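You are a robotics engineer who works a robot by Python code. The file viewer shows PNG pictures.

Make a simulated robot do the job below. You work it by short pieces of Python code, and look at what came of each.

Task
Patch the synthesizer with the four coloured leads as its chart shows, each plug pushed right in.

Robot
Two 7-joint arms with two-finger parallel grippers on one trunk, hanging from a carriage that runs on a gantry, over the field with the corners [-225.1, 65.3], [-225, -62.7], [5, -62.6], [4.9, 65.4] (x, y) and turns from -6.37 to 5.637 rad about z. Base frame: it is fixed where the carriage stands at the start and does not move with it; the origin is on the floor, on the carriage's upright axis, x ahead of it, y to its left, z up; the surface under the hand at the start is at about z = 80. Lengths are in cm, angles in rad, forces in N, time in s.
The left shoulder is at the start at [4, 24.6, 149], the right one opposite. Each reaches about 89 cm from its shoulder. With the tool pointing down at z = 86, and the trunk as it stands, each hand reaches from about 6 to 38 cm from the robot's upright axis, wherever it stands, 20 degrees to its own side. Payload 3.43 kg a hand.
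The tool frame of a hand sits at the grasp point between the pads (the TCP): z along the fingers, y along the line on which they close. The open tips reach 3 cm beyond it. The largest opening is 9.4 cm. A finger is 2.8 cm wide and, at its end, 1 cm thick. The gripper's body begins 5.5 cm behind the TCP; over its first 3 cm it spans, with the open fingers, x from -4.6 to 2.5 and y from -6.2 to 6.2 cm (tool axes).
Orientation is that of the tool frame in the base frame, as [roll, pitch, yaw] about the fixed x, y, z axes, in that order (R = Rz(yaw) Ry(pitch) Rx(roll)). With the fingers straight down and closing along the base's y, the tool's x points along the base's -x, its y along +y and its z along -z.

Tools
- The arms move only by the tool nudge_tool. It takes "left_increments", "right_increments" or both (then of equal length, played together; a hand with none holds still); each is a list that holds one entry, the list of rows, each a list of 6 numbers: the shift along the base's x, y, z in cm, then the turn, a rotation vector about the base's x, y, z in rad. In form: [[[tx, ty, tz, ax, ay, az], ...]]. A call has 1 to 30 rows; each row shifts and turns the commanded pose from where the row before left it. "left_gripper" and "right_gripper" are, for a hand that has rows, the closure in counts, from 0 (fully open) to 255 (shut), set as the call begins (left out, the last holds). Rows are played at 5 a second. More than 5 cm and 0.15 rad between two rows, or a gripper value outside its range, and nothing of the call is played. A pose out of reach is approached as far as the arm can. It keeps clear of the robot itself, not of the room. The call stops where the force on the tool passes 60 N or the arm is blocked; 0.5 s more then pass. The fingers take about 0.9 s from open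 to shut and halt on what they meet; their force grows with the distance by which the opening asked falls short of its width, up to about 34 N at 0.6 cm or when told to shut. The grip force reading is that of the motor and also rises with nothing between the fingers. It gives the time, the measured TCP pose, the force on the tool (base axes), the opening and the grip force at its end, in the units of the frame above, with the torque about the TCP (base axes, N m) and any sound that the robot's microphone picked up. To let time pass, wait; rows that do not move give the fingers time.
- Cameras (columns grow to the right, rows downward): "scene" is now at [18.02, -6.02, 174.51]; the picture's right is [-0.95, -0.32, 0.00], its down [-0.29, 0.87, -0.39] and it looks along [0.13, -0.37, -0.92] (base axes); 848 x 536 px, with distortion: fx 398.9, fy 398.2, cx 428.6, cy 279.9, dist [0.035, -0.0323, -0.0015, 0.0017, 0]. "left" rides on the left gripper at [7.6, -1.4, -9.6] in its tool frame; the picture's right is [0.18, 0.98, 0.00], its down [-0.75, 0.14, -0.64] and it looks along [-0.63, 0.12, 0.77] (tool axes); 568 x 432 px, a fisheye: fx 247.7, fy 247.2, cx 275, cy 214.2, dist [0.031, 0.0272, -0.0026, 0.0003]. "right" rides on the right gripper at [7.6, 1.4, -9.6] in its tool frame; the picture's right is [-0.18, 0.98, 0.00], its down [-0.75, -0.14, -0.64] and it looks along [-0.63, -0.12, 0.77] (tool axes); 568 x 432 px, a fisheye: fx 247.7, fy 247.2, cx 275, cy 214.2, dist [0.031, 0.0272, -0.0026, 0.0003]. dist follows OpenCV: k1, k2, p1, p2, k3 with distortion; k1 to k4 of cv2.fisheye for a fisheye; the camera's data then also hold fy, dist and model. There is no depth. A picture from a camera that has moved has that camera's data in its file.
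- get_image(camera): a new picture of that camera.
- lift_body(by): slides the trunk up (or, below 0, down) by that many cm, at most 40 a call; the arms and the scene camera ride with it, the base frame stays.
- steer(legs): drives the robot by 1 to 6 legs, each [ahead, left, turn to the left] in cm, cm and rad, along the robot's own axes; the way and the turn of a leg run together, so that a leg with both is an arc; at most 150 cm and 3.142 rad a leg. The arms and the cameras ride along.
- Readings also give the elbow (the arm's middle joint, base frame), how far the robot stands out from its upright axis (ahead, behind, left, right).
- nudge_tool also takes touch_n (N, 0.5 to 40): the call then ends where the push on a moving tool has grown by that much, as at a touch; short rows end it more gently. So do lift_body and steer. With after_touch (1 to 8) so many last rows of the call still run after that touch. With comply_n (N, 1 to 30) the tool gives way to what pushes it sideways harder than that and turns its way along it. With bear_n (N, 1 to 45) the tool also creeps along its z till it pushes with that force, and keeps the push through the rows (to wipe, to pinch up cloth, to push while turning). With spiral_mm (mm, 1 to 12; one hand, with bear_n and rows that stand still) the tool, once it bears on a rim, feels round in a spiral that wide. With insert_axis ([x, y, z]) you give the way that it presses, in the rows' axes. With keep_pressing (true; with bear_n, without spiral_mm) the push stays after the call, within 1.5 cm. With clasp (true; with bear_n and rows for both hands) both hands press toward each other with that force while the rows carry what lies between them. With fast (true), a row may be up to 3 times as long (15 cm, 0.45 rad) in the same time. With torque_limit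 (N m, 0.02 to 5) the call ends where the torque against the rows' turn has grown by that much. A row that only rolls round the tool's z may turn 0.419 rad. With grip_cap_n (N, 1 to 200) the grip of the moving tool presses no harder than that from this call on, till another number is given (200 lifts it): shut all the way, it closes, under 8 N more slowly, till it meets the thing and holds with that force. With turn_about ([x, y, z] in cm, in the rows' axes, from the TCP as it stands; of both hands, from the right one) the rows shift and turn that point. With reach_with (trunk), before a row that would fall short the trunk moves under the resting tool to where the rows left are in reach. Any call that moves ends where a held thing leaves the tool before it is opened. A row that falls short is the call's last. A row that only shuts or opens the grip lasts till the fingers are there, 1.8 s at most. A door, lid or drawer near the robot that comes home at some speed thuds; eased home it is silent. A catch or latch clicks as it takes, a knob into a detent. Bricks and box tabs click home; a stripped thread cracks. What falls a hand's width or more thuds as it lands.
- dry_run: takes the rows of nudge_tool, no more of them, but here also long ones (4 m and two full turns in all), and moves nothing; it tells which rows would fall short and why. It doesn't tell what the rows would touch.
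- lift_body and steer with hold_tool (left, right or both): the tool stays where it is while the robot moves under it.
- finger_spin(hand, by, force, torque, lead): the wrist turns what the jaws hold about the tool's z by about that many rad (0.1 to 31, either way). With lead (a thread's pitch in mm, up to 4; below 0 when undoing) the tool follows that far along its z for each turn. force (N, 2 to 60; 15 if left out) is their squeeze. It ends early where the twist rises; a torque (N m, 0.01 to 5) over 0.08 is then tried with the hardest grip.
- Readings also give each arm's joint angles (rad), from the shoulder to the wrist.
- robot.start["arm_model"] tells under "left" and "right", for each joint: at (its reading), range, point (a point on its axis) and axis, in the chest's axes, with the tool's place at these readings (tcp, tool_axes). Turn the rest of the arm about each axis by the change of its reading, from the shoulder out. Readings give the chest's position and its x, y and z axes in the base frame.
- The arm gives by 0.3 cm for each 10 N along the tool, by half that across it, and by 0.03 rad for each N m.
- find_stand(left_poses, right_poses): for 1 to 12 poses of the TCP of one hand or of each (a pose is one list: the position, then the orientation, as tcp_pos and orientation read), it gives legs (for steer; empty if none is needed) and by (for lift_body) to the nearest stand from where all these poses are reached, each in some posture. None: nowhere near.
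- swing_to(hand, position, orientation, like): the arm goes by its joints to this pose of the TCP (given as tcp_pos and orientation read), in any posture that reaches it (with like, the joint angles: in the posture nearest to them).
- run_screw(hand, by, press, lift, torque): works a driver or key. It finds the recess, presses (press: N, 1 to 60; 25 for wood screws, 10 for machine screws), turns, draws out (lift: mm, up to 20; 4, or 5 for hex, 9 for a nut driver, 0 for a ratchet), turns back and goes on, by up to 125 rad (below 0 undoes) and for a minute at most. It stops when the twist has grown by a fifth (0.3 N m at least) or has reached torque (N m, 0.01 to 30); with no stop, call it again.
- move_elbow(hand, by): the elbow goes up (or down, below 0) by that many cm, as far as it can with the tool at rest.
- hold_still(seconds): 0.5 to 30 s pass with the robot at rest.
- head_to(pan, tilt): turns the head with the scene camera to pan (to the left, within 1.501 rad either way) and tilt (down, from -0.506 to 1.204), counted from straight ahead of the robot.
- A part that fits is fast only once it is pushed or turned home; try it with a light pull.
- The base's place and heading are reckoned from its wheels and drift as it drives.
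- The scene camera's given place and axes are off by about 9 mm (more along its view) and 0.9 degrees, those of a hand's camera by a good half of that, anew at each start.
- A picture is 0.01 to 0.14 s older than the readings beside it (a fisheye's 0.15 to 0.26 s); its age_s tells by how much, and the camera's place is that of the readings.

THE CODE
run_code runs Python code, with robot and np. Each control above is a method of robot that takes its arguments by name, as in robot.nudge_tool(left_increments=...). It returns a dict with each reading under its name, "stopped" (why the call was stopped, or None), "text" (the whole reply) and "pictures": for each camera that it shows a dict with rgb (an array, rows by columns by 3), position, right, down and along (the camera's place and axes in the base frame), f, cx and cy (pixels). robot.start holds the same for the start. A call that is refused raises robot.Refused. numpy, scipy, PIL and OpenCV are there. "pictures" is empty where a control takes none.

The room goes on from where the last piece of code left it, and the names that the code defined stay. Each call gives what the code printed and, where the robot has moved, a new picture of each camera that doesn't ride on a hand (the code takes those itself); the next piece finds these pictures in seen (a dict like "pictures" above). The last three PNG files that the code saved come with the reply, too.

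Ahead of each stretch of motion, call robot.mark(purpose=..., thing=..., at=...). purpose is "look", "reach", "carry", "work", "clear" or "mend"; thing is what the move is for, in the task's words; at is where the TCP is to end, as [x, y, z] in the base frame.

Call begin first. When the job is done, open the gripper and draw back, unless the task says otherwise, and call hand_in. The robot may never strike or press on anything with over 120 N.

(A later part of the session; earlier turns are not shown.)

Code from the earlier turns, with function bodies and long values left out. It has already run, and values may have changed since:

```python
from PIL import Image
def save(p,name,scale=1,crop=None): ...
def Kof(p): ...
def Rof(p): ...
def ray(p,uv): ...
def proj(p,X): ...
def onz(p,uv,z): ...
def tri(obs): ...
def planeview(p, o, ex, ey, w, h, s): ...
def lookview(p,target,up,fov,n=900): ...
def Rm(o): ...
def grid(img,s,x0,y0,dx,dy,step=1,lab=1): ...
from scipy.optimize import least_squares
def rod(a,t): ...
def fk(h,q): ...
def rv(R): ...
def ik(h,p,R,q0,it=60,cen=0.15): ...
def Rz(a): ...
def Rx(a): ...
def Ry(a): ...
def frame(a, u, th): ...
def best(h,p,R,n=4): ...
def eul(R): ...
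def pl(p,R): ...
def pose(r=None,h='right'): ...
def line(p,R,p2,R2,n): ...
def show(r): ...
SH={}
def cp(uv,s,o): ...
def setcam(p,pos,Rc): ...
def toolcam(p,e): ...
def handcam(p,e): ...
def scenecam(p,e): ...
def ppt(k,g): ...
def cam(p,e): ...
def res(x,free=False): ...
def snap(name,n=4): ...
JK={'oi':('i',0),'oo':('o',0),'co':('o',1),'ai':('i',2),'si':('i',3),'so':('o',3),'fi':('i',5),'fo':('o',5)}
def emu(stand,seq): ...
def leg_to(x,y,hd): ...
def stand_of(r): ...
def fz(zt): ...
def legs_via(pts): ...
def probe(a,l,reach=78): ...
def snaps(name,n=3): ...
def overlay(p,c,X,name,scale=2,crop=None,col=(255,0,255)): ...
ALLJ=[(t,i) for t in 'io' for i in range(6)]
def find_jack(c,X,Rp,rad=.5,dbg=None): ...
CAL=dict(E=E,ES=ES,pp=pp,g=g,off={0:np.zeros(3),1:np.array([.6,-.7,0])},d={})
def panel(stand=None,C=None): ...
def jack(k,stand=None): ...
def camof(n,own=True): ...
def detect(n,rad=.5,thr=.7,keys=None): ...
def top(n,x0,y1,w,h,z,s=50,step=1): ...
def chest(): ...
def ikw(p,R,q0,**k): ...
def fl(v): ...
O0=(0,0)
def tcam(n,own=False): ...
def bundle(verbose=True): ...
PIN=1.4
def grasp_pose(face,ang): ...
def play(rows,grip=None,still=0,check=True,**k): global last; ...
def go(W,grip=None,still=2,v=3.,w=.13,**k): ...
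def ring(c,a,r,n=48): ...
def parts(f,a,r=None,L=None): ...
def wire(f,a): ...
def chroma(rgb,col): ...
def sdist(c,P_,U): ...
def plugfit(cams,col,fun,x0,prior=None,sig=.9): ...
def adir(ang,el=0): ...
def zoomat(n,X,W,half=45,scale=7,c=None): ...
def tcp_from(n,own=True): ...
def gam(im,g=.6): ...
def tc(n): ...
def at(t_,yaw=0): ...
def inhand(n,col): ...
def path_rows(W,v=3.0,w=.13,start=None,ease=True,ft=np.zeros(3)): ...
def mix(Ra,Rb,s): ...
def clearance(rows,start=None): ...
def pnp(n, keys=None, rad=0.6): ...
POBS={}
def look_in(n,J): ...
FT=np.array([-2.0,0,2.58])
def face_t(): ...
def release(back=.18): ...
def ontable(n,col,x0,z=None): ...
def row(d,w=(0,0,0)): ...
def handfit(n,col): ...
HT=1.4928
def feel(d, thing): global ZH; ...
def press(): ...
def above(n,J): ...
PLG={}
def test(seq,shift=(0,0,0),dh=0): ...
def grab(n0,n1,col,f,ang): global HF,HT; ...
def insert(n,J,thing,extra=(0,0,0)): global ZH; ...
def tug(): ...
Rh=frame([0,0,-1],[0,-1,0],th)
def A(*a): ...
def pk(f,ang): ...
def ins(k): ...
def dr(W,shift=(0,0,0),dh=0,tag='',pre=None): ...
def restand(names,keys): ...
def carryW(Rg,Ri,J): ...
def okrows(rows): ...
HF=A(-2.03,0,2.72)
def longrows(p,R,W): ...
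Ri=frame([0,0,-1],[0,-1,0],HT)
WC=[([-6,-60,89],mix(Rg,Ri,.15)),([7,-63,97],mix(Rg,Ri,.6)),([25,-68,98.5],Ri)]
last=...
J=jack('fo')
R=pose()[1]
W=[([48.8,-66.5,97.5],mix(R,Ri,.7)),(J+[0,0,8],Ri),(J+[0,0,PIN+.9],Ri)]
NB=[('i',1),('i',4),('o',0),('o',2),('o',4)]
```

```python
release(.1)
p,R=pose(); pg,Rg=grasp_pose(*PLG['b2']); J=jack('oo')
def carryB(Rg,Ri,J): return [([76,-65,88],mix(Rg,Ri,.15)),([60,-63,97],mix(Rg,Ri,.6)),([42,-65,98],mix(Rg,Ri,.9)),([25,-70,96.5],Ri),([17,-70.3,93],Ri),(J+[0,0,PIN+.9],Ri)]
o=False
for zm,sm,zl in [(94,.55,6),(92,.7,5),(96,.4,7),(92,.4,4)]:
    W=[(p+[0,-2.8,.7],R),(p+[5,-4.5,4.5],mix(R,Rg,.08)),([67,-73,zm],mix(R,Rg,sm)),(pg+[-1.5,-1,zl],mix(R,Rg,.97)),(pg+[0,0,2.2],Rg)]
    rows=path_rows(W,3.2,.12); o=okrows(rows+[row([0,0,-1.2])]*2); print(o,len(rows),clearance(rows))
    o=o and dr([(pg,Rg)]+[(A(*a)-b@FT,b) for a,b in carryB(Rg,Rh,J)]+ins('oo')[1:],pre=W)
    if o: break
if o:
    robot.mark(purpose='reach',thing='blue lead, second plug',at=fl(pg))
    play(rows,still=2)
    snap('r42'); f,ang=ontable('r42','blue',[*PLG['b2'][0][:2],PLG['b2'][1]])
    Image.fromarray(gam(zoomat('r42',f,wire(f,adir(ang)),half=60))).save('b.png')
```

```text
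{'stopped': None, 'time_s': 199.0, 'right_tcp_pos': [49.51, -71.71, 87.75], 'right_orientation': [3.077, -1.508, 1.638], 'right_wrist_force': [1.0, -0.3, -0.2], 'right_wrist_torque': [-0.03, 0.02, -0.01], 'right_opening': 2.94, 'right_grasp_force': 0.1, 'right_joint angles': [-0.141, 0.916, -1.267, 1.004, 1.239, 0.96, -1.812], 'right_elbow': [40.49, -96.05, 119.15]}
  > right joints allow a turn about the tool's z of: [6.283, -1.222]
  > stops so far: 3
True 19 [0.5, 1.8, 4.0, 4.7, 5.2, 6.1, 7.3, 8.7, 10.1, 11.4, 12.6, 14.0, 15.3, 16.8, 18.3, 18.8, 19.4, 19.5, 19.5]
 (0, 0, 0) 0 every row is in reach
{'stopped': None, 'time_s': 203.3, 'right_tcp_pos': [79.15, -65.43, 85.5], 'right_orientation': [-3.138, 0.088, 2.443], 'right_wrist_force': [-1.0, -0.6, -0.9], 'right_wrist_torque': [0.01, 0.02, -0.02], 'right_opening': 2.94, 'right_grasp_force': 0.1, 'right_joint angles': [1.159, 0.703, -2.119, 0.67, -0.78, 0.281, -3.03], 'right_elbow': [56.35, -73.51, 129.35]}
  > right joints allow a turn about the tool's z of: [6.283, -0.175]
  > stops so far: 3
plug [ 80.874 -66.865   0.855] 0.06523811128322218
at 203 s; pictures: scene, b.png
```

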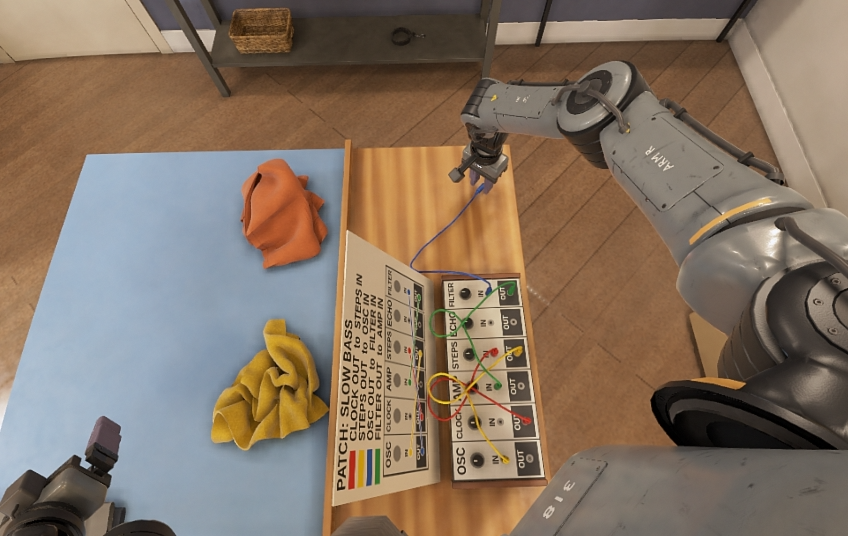

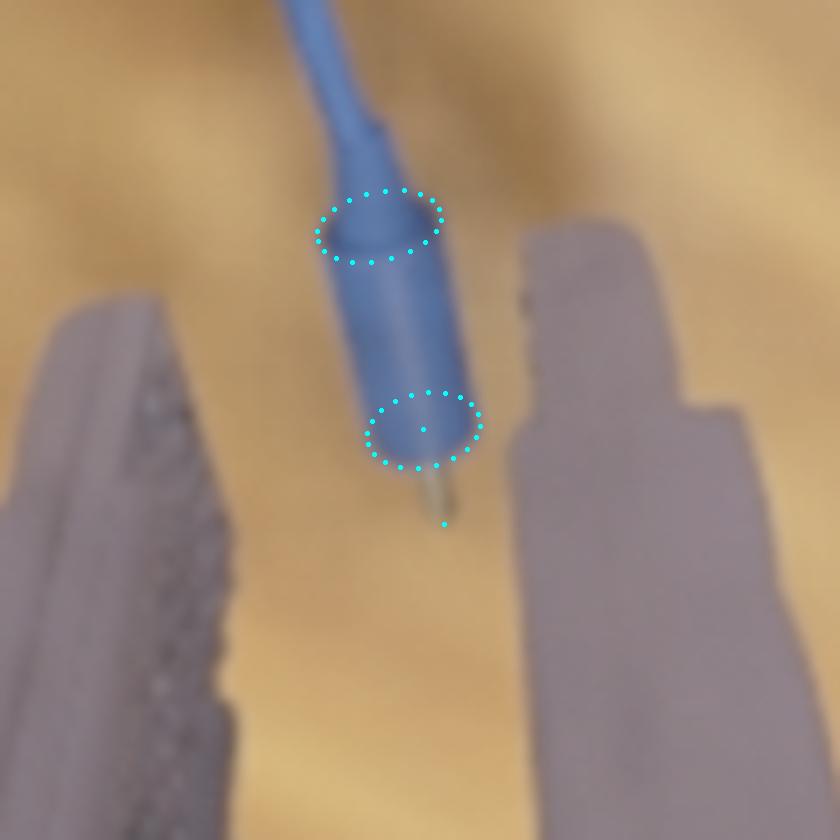

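```python
ok=grab('r42','r43','blue',f,ang-.04)
Ri=frame([0,0,-1],[0,-1,0],HT); J=jack('oo'); Rg=pose()[1]
W=carryB(Rg,Ri,J); rows=path_rows(W,3.1,.11,ft=HF); print(len(rows),okrows(rows),clearance(rows))
```

```text
{'stopped': "stopped in row 9 (right hand): the force on the tool changed by as much as was asked; the commanded pose now lies on the row's line, as far along as the tool got", 'time_s': 205.7, 'right_tcp_pos': [79.28, -65.47, 83.2], 'right_orientation': [-3.14, 0.085, 2.392], 'right_wrist_force': [0.6, -0.5, 0.3], 'right_wrist_torque': [-0.01, 0.01, 0.0], 'right_opening': 2.94, 'right_grasp_force': 0.1, 'right_joint angles': [1.093, 0.599, -2.224, 0.49, -0.698, 0.415, -2.92], 'right_elbow': [54.63, -71.0, 126.77]}
  > right joints allow a turn about the tool's z of: [6.109, -0.349]
  > stops so far: 3
  > stopped in row 9 (right hand): the force on the tool changed by as much as was asked; the commanded pose now lies on the row's line, as far along as the tool got
in hand [-1.722  0.162  2.549] 1.4857814431940553 0.030931831404039687 0.08109560677894052
{'stopped': None, 'time_s': 206.7, 'right_tcp_pos': [79.28, -65.47, 83.2], 'right_orientation': [-3.14, 0.085, 2.392], 'right_wrist_force': [0.5, 0.4, 0.7], 'right_wrist_torque': [0.04, 0.02, 0.02], 'right_opening': 1.06, 'right_grasp_force': 34.1, 'right_joint angles': [1.093, 0.597, -2.224, 0.49, -0.698, 0.415, -2.92], 'right_elbow': [54.65, -71.01, 126.82]}
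  > right joints allow a turn about the tool's z of: [6.109, -0.349]
  > stops so far: 3
28 True [18.9, 18.4, 18.2, 17.9, 16.6, 15.5, 14.7, 14.1, 13.1, 12.2, 11.5, 10.5, 10.0, 10.3, 10.6, 10.8, 11.0, 11.0, 11.0, 11.0, 11.0, 10.9, 10.5, 9.9, 8.6, 6.9, 4.0, 2.2]
at 207 s; pictures: scene, a.png
```

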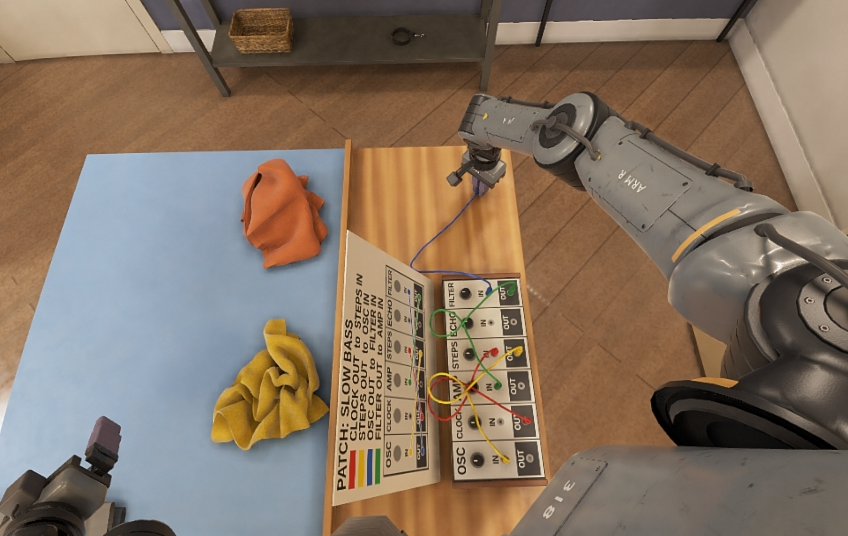

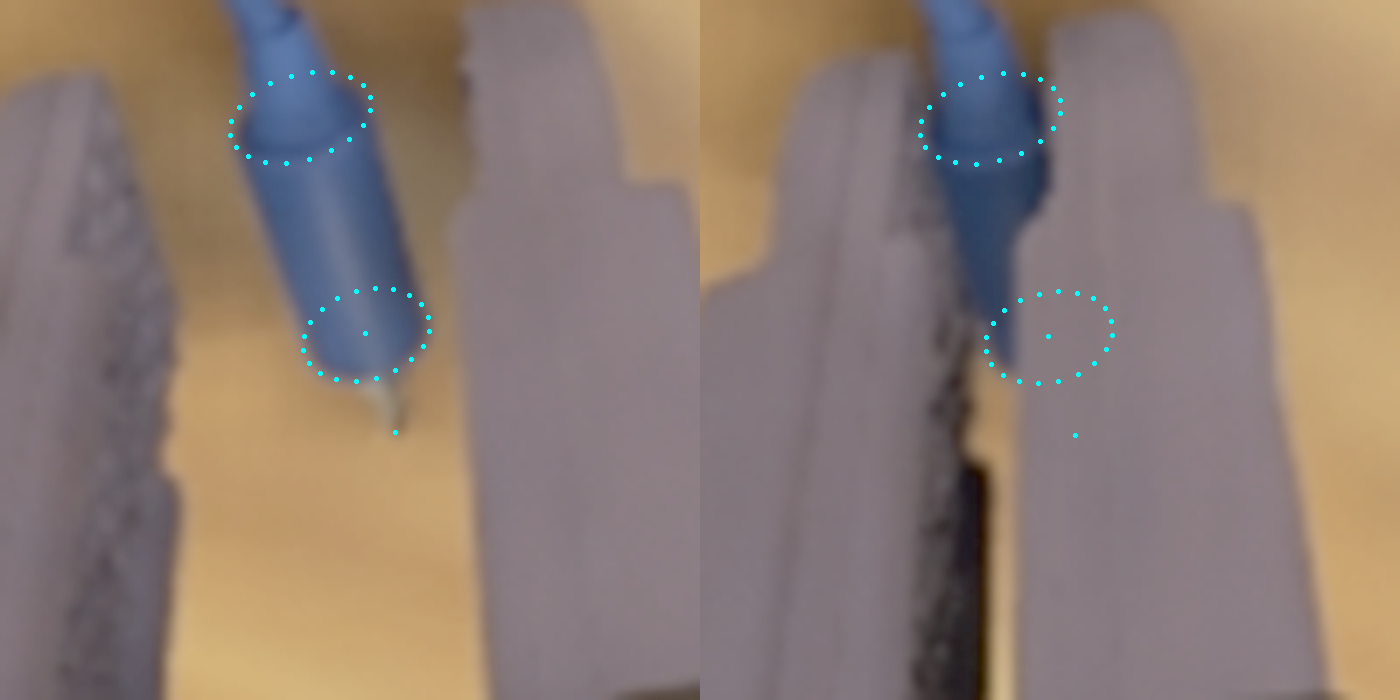

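```python
robot.mark(purpose='carry',thing='blue plug to OSC OUT',at=fl(J-Ri@HF))
play(rows[:21]); snap('r44'); overlay(SH['r44'],camof('r44'),[],'b.png',2.)
```

```text
{'stopped': None, 'time_s': 211.3, 'right_tcp_pos': [30.0, -71.14, 99.38], 'right_orientation': [3.055, -1.439, 1.672], 'right_wrist_force': [0.4, -0.3, -1.3], 'right_wrist_torque': [-0.01, -0.02, -0.01], 'right_opening': 1.06, 'right_grasp_force': 34.1, 'right_joint angles': [0.082, 1.229, -2.049, 1.925, 1.239, 0.586, -2.569], 'right_elbow': [46.47, -98.57, 128.08]}
  > right joints allow a turn about the tool's z of: [5.585, -0.349]
  > stops so far: 3
at 212 s; pictures: scene, b.png
```

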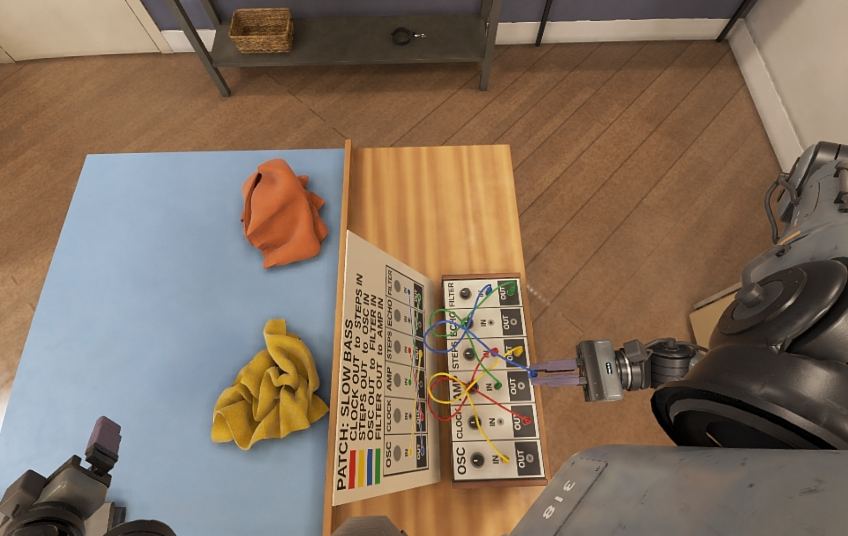

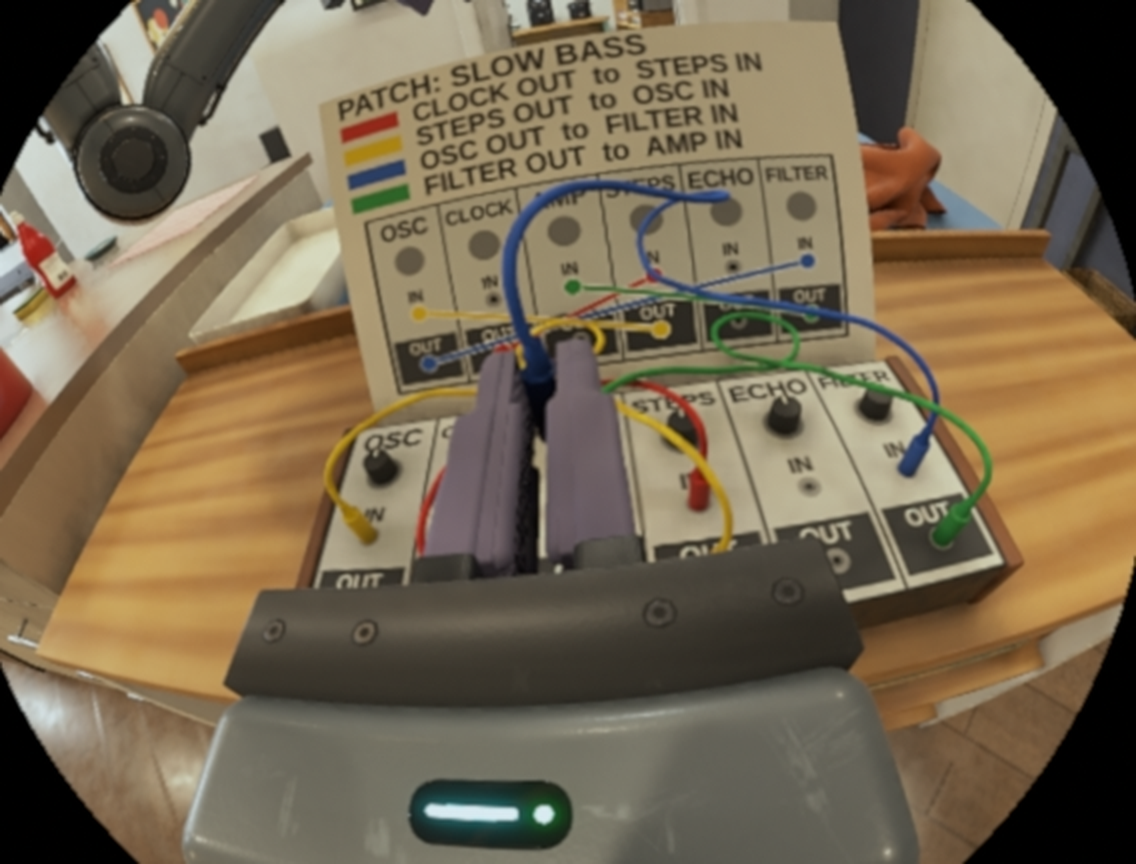

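```python
play(path_rows([([23,-70.3,95.5],Ri),([17,-70.3,92.5],Ri),(J+[0,0,PIN+.9],Ri)],2.2,.11,ft=HF),still=2)
NB=[('i',1),('i',4),('o',2),('o',4)]; SK=NB
look_in('45',J); overlay(SH['r45'],camof('r45'),[jack(k) for k in ALLJ]+[jack(('b',1)),jack(('b',2)),jack(('f',2)),jack(('f',3))],'b.png',2.5); Image.fromarray(above('45',J)).save('c.png')
```

```text
{'stopped': None, 'time_s': 214.2, 'right_tcp_pos': [16.61, -72.01, 89.51], 'right_orientation': [3.106, -1.483, 1.61], 'right_wrist_force': [-0.3, 0.1, -0.6], 'right_wrist_torque': [0.03, -0.01, 0.0], 'right_opening': 1.06, 'right_grasp_force': 34.4, 'right_joint angles': [-0.403, 0.777, -1.632, 1.435, 1.23, 0.745, -2.597], 'right_elbow': [32.21, -99.16, 118.13]}
  > right joints allow a turn about the tool's z of: [6.283, -0.524]
  > stops so far: 3
r45 i1 0.96(-0.02,-0.01) i4 0.60(-0.26,-0.03) o2 0.70(-0.10,0.07)
(array([ 0.013, -0.009, -0.006,  0.   ,  0.   , -0.   ]), np.float64(0.004779693329624024))
face - jack [0.211 0.108 2.01 ] jack in tool [-3.733 -0.218  2.62 ] axis [ 0.003 -0.003 -1.   ]
s45 i1 0.94(-0.02,0.02) i4 0.97(0.03,0.02) o2 0.96(-0.00,0.00) o4 0.96(0.03,0.00)
(array([ 0.012,  0.007,  0.043, -0.   ,  0.   , -0.   ]), np.float64(0.10093270659876909))
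at 214 s; pictures: scene, a.png, b.png, c.png
```

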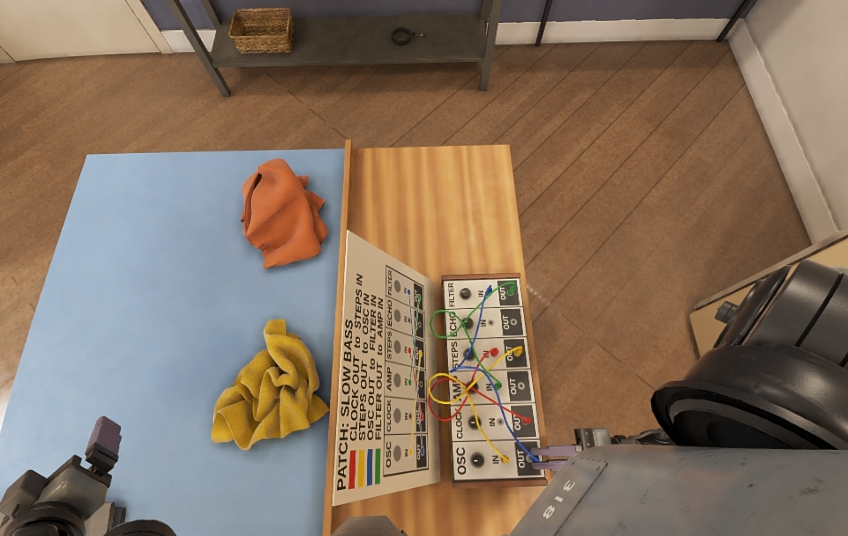

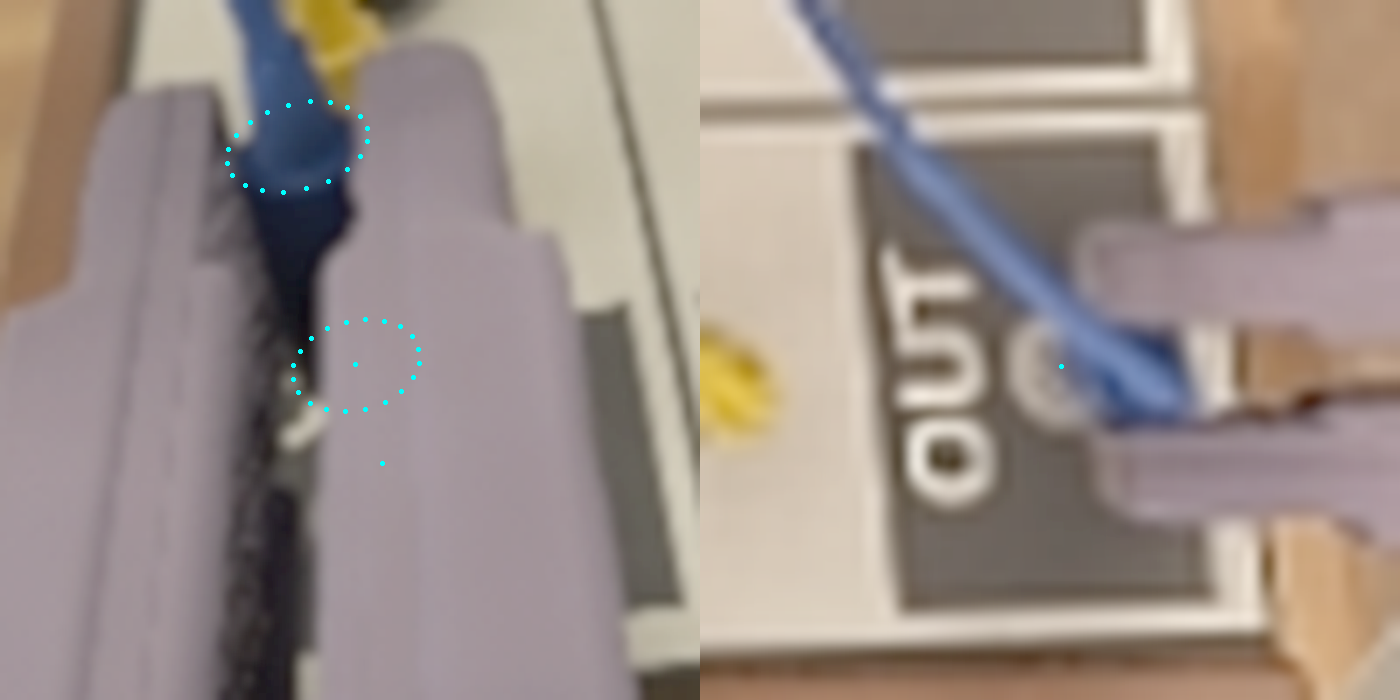

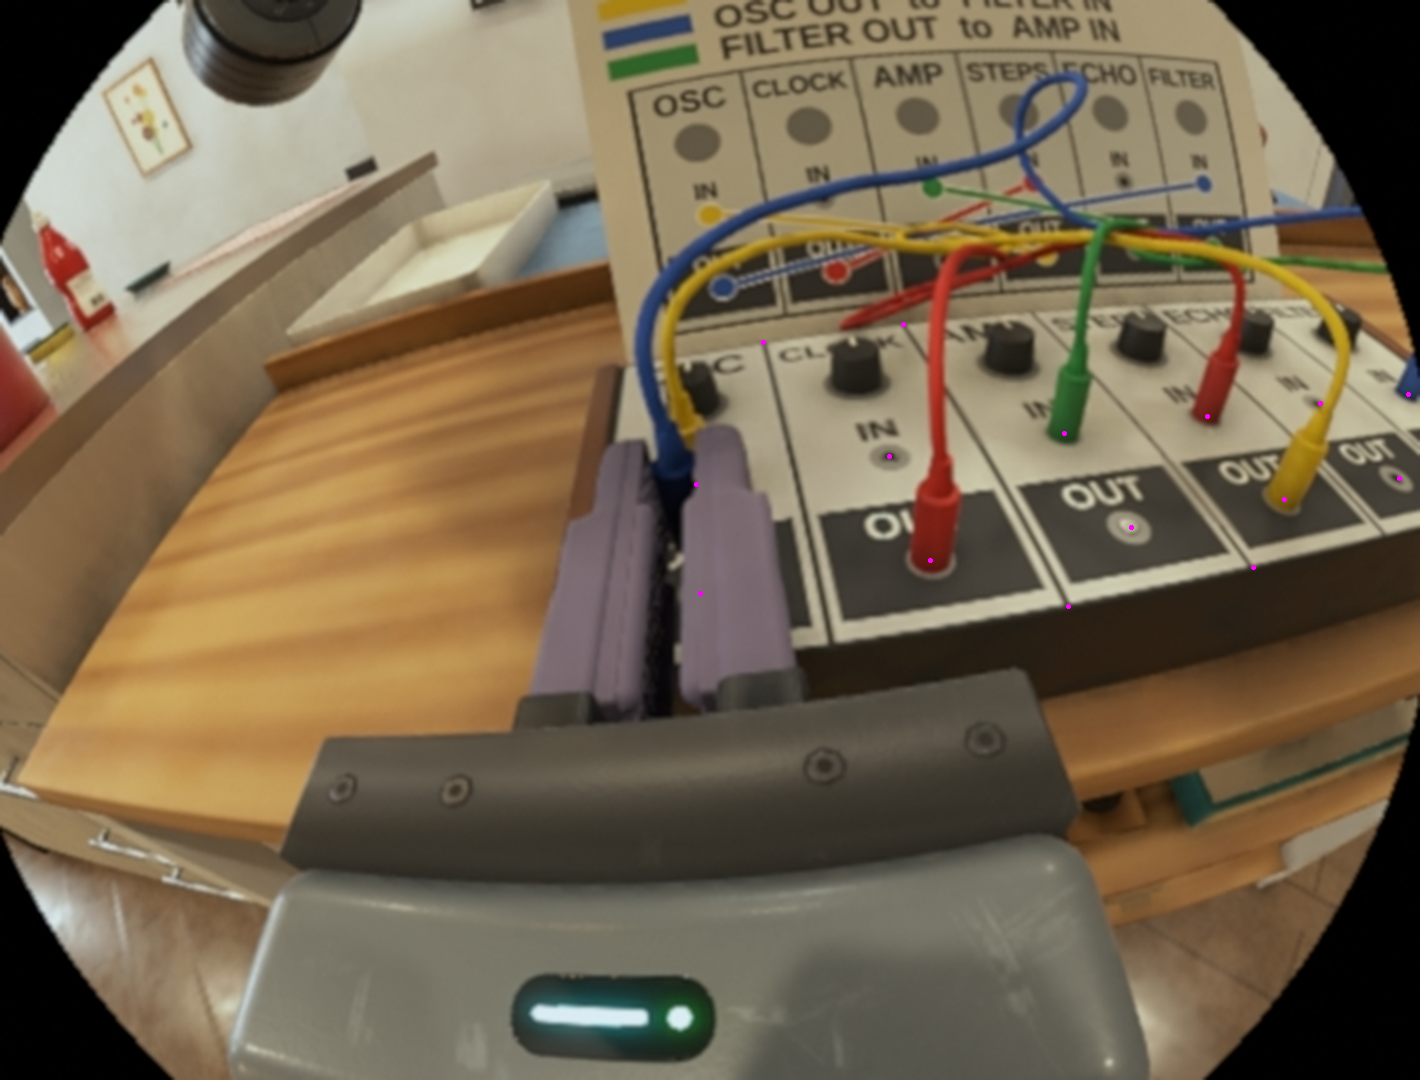

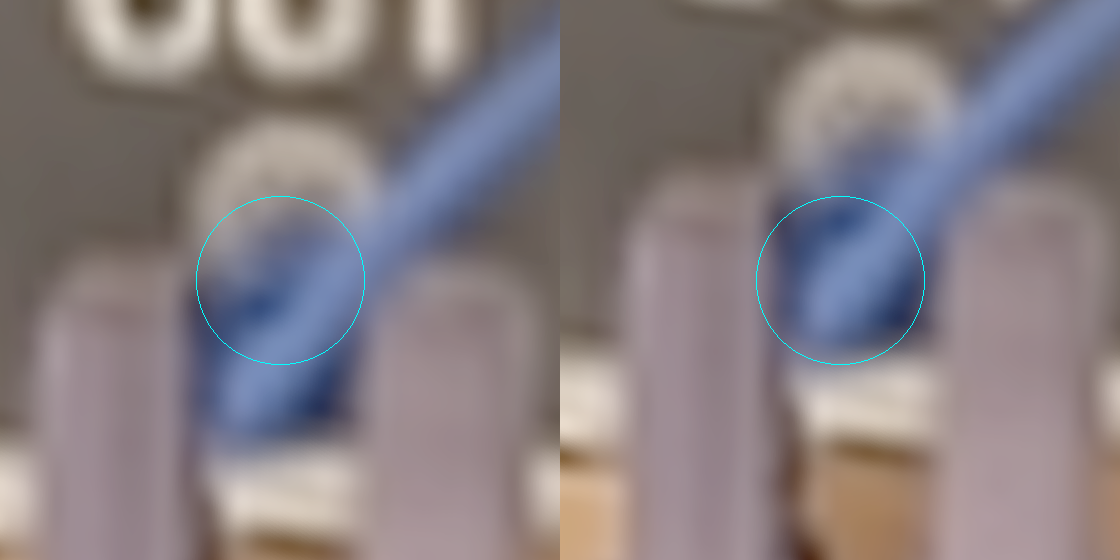

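```python
def pnp_manual(n,o):
    o={**POBS[n],**{k:cp(v,2.5,O0) for k,v in o.items()}}
    X=np.array([jack(k) for k in o]); U=np.array(list(o.values()))
    s=least_squares(lambda d:np.r_[(proj(cam(SH[n],CAL['E']+d),X)-U).ravel()/.5,d[:3]/.15,d[3:]/.003],np.zeros(6),loss='soft_l1',f_scale=2,x_scale='jac'); CAL['d'][n]=s.x; print(s.x,np.abs(s.fun[:-6]).max()*.5)
pnp_manual('r45',{('o',2):(1128,527),('o',4):(1396,479),('f',1):(832,646),('f',2):(1067,604),('b',1):(761,341),('b',2):(903,323)})
Tn,Rn=tcp_from('r45'); d=Tn+Rn@HF-J; print(d)
fz_=insert('45',J,'blue plug into OSC OUT',extra=A((.18-d[0])/2,(0.02-d[1])/2,0))
look_in('46',J)
```

```text
[-0.078 -0.032 -0.07  -0.002  0.004  0.   ] 0.7427699624171282
[0.188 0.05  2.048]
home z 87.46160631682396
{'stopped': None, 'time_s': 216.5, 'right_tcp_pos': [16.47, -71.87, 88.14], 'right_orientation': [3.099, -1.493, 1.618], 'right_wrist_force': [1.3, 1.7, 5.8], 'right_wrist_torque': [0.19, -0.01, -0.01], 'right_opening': 1.06, 'right_grasp_force': 34.2, 'right_joint angles': [-0.417, 0.723, -1.593, 1.34, 1.243, 0.777, -2.546], 'right_elbow': [30.71, -98.53, 117.04]}
  > right joints allow a turn about the tool's z of: [6.283, -0.524]
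  > stops so far: 3
left to go 0.67839368317604
{'stopped': "stopped in row 9 (right hand): the force on the tool changed by as much as was asked; the commanded pose now lies on the row's line, as far along as the tool got", 'time_s': 218.8, 'right_tcp_pos': [16.41, -71.96, 87.33], 'right_orientation': [3.047, -1.498, 1.666], 'right_wrist_force': [2.2, 0.7, 0.2], 'right_wrist_torque': [-0.01, -0.06, -0.06], 'right_opening': 1.06, 'right_grasp_force': 33.7, 'right_joint angles': [-0.428, 0.696, -1.569, 1.295, 1.251, 0.798, -2.522], 'right_elbow': [30.13, -98.13, 116.65]}
  > right joints allow a turn about the tool's z of: [6.283, -0.524]
  > heard: snap
  > stops so far: 3
  > stopped in row 9 (right hand): the force on the tool changed by as much as was asked; the commanded pose now lies on the row's line, as far along as the tool got
left to go -0.1316063168239623
{'stopped': None, 'time_s': 219.7, 'right_tcp_pos': [16.4, -71.94, 87.35], 'right_orientation': [3.041, -1.491, 1.669], 'right_wrist_force': [1.5, 1.3, -1.6], 'right_wrist_torque': [0.02, -0.02, -0.05], 'right_opening': 1.06, 'right_grasp_force': 34.0, 'right_joint angles': [-0.426, 0.7, -1.574, 1.304, 1.248, 0.785, -2.531], 'right_elbow': [29.96, -98.39, 116.65]}
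  > right joints allow a turn about the tool's z of: [6.283, -0.524]
  > stops so far: 3
{'stopped': None, 'time_s': 220.6, 'right_tcp_pos': [16.4, -71.93, 87.36], 'right_orientation': [3.049, -1.486, 1.661], 'right_wrist_force': [1.4, 1.5, -3.7], 'right_wrist_torque': [-0.02, -0.04, -0.08], 'right_opening': 1.06, 'right_grasp_force': 33.7, 'right_joint angles': [-0.426, 0.703, -1.578, 1.309, 1.246, 0.782, -2.536], 'right_elbow': [30.32, -98.21, 116.66]}
  > right joints allow a turn about the tool's z of: [6.283, -0.524]
  > stops so far: 3
pull -3.7 z-home -0.10160631682396115
r46 i1 0.96(0.02,-0.14) i4 0.46(-0.28,-0.06) o2 0.74(-0.07,-0.15)
(array([-0.044, -0.06 ,  0.001,  0.   , -0.   , -0.   ]), np.float64(0.018589329430653834))
face - jack [ 0.012  0.045 -0.042] jack in tool [-1.684 -0.012  2.501] axis [ 0.007  0.    -1.   ]
at 221 s; pictures: scene, a.png
```

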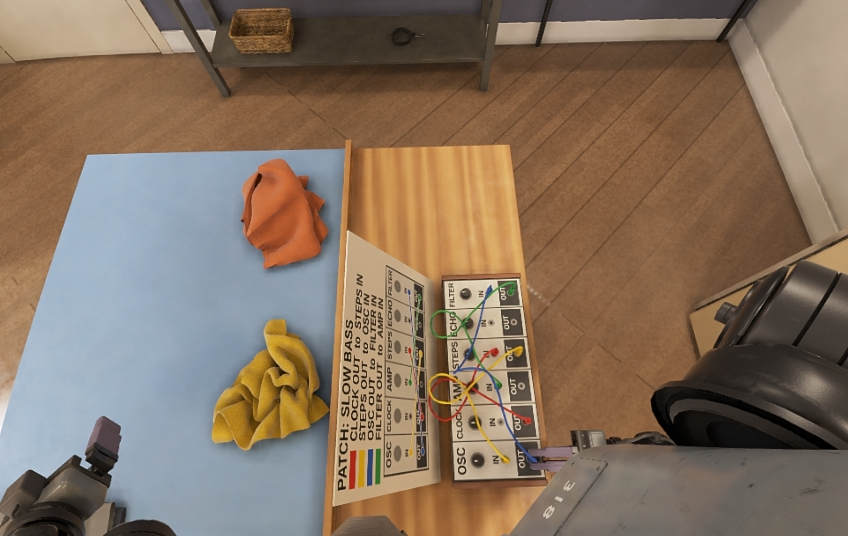

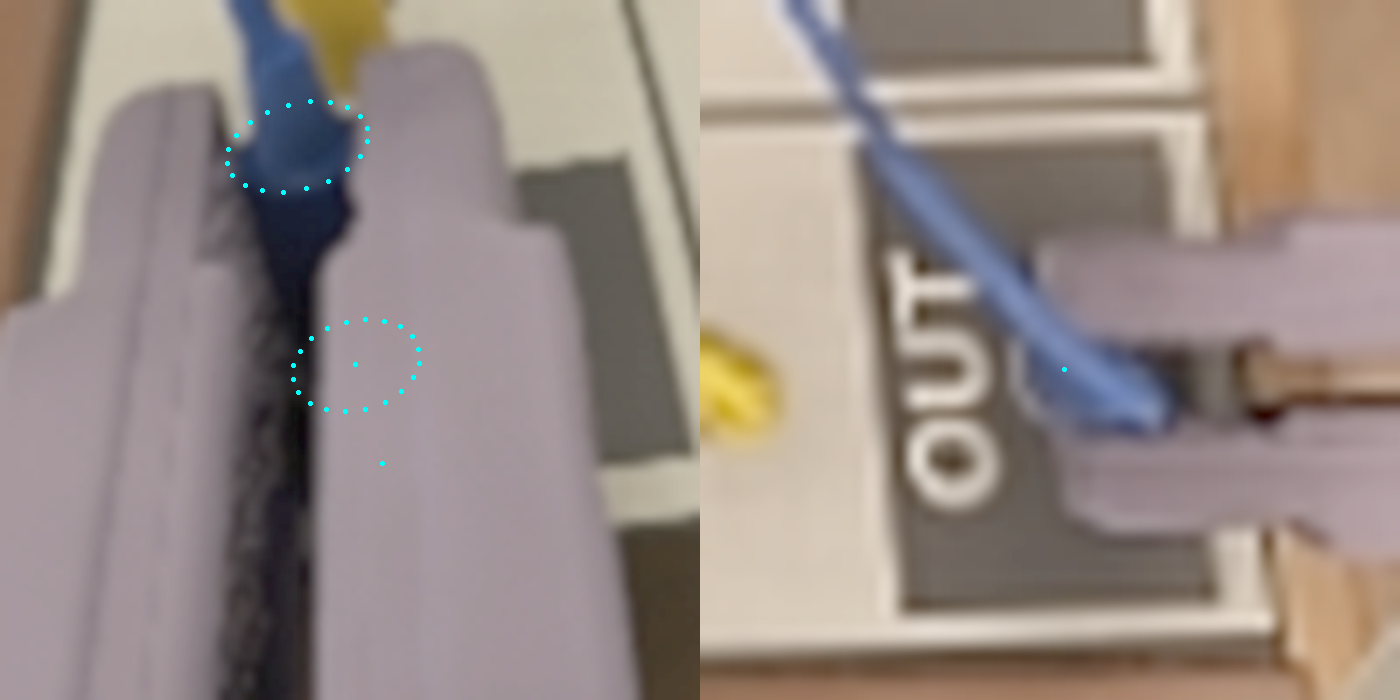

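```python
release(.15)
p,R=pose(); end=A(30,-85,94)
robot.mark(purpose='clear',thing='synthesizer',at=fl(end))
rows=path_rows([(p+[0,-3,.7],R),(p+[2,-7,2.5],R),(end,R)],2.5); print(len(rows),okrows(rows))
play(rows[:3]); play(rows[3:],grip=0,still=2)
snap('r47'); snaps('s47'); print(pnp('r47',NB))
overlay(SH['r47'],camof('r47'),[],'a.png',4,(80,40,500,280))
save(SH['s47'],'b.png',5,(410,255,570,500))
tiles=[zoomat('r47',jack(k)+[0,0,1.5],wire(jack(k),A(0,0,-1))[:40:2],half=24,scale=8) for k in JK]
Image.fromarray(np.vstack([np.hstack(tiles[:4]),np.hstack(tiles[4:])])).save('c.png'); print(list(JK))
```

```text
{'stopped': None, 'time_s': 221.5, 'right_tcp_pos': [16.32, -71.81, 87.36], 'right_orientation': [-3.131, -1.487, 1.557], 'right_wrist_force': [0.2, -0.5, -0.1], 'right_wrist_torque': [-0.03, 0.0, -0.01], 'right_opening': 2.97, 'right_grasp_force': 0.0, 'right_joint angles': [-0.428, 0.698, -1.574, 1.304, 1.244, 0.784, -2.525], 'right_elbow': [29.97, -98.59, 116.85]}
  > right joints allow a turn about the tool's z of: [6.283, -0.524]
  > stops so far: 3
10 True
{'stopped': None, 'time_s': 222.6, 'right_tcp_pos': [17.15, -77.62, 89.11], 'right_orientation': [-3.13, -1.487, 1.559], 'right_wrist_force': [0.1, 0.4, 0.6], 'right_wrist_torque': [-0.01, -0.03, 0.0], 'right_opening': 2.97, 'right_grasp_force': 0.0, 'right_joint angles': [-0.602, 0.768, -1.391, 1.314, 1.236, 0.935, -2.494], 'right_elbow': [29.19, -102.01, 119.89]}
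  > right joints allow a turn about the tool's z of: [6.283, -0.524]
  > stops so far: 3
{'stopped': None, 'time_s': 224.5, 'right_tcp_pos': [29.9, -85.28, 94.07], 'right_orientation': [3.126, -1.484, 1.591], 'right_wrist_force': [0.9, -0.2, -0.4], 'right_wrist_torque': [0.01, 0.02, -0.01], 'right_opening': 9.38, 'right_grasp_force': 0.1, 'right_joint angles': [-0.864, 0.986, -0.944, 1.377, 1.262, 1.115, -2.208], 'right_elbow': [33.16, -105.69, 126.88]}
  > right joints allow a turn about the tool's z of: [5.585, -0.873]
  > stops so far: 3
r47 i1 0.98(0.04,-0.02) i4 0.98(-0.04,-0.03) o2 0.83(0.02,-0.02) o4 0.85(-0.06,-0.02)
(array([-0.019,  0.012, -0.106, -0.   ,  0.   , -0.   ]), np.float64(0.11054200057014896))
['oi', 'oo', 'co', 'ai', 'si', 'so', 'fi', 'fo']
at 225 s; pictures: scene, a.png, b.png, c.png
```

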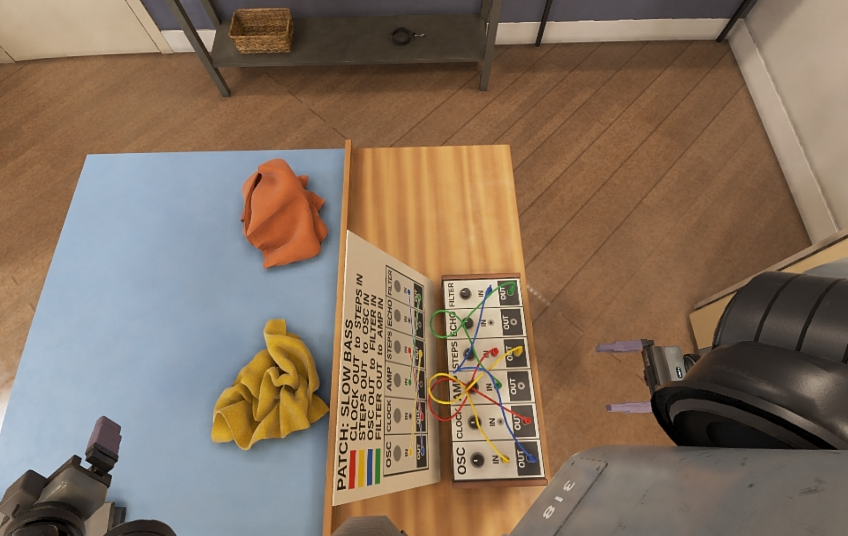

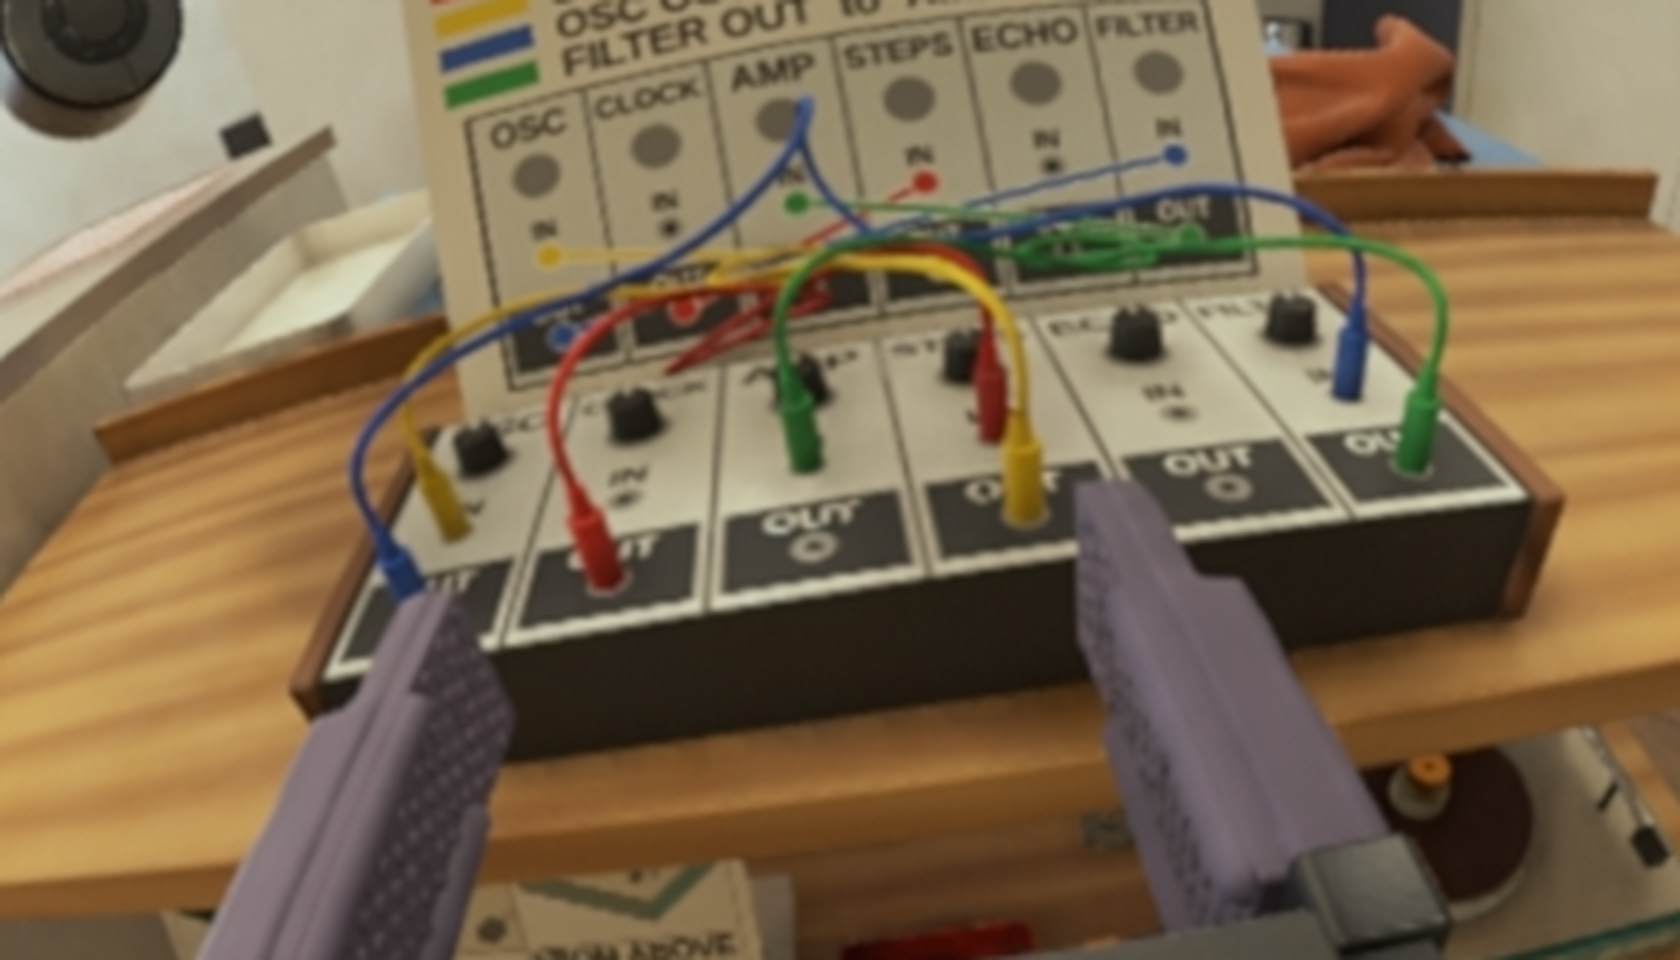

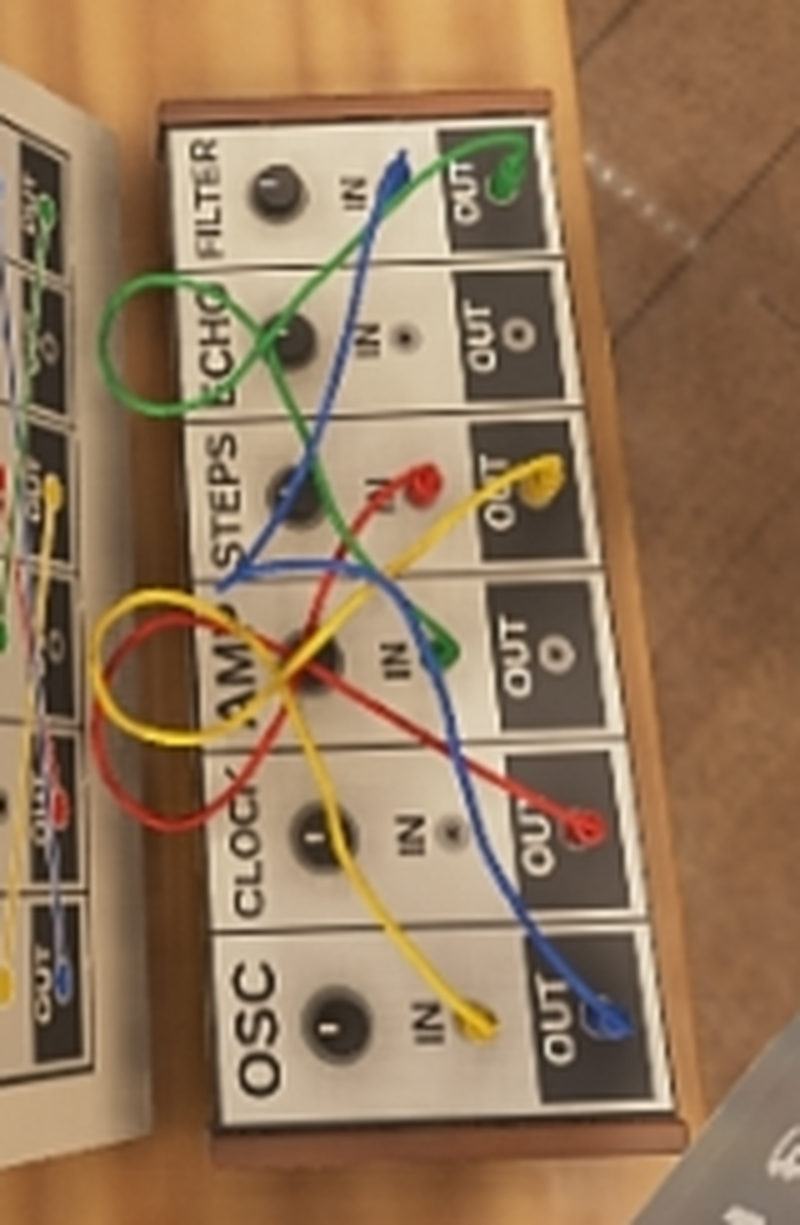

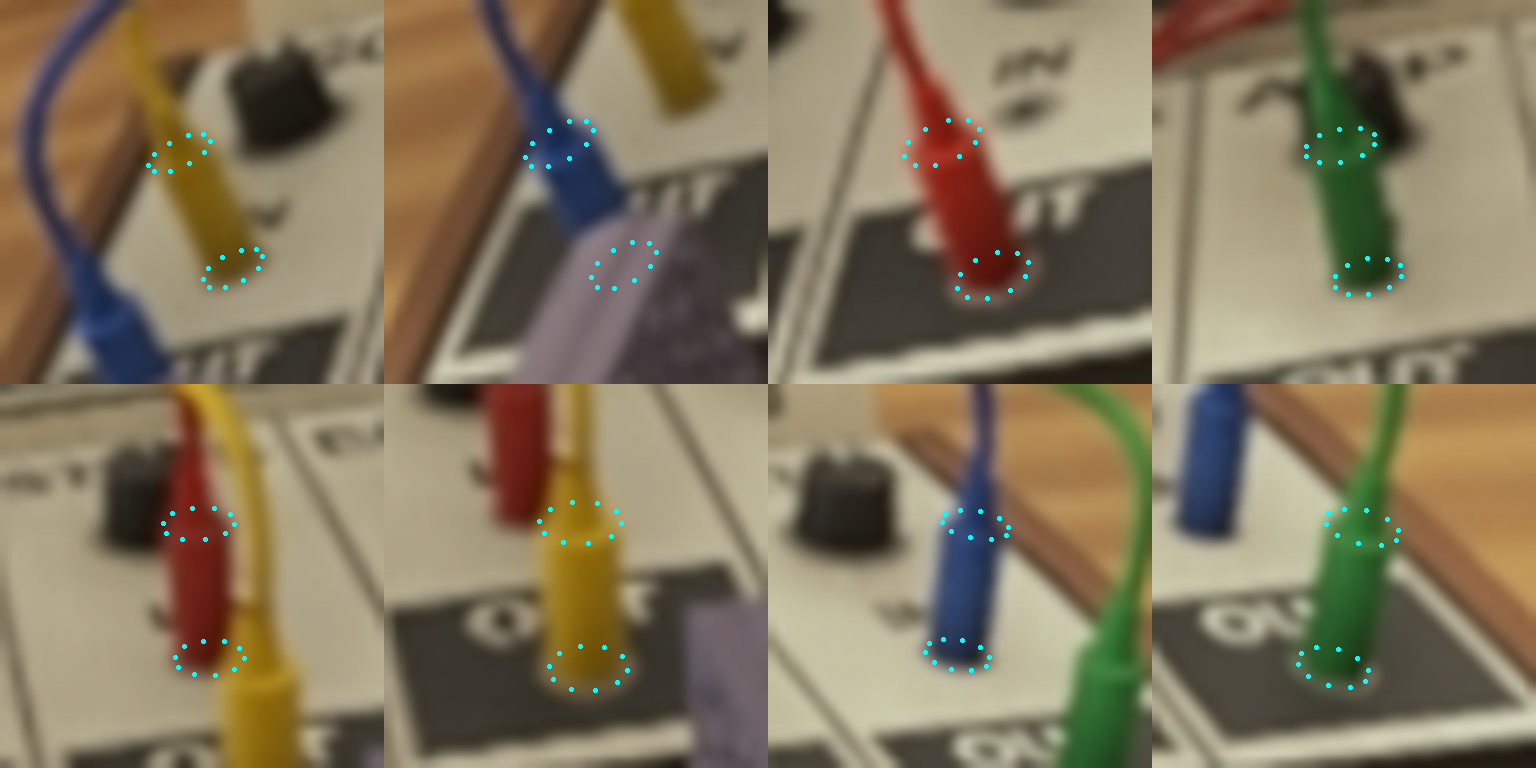

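Request:
hand_in()

```text
Handed in.
```

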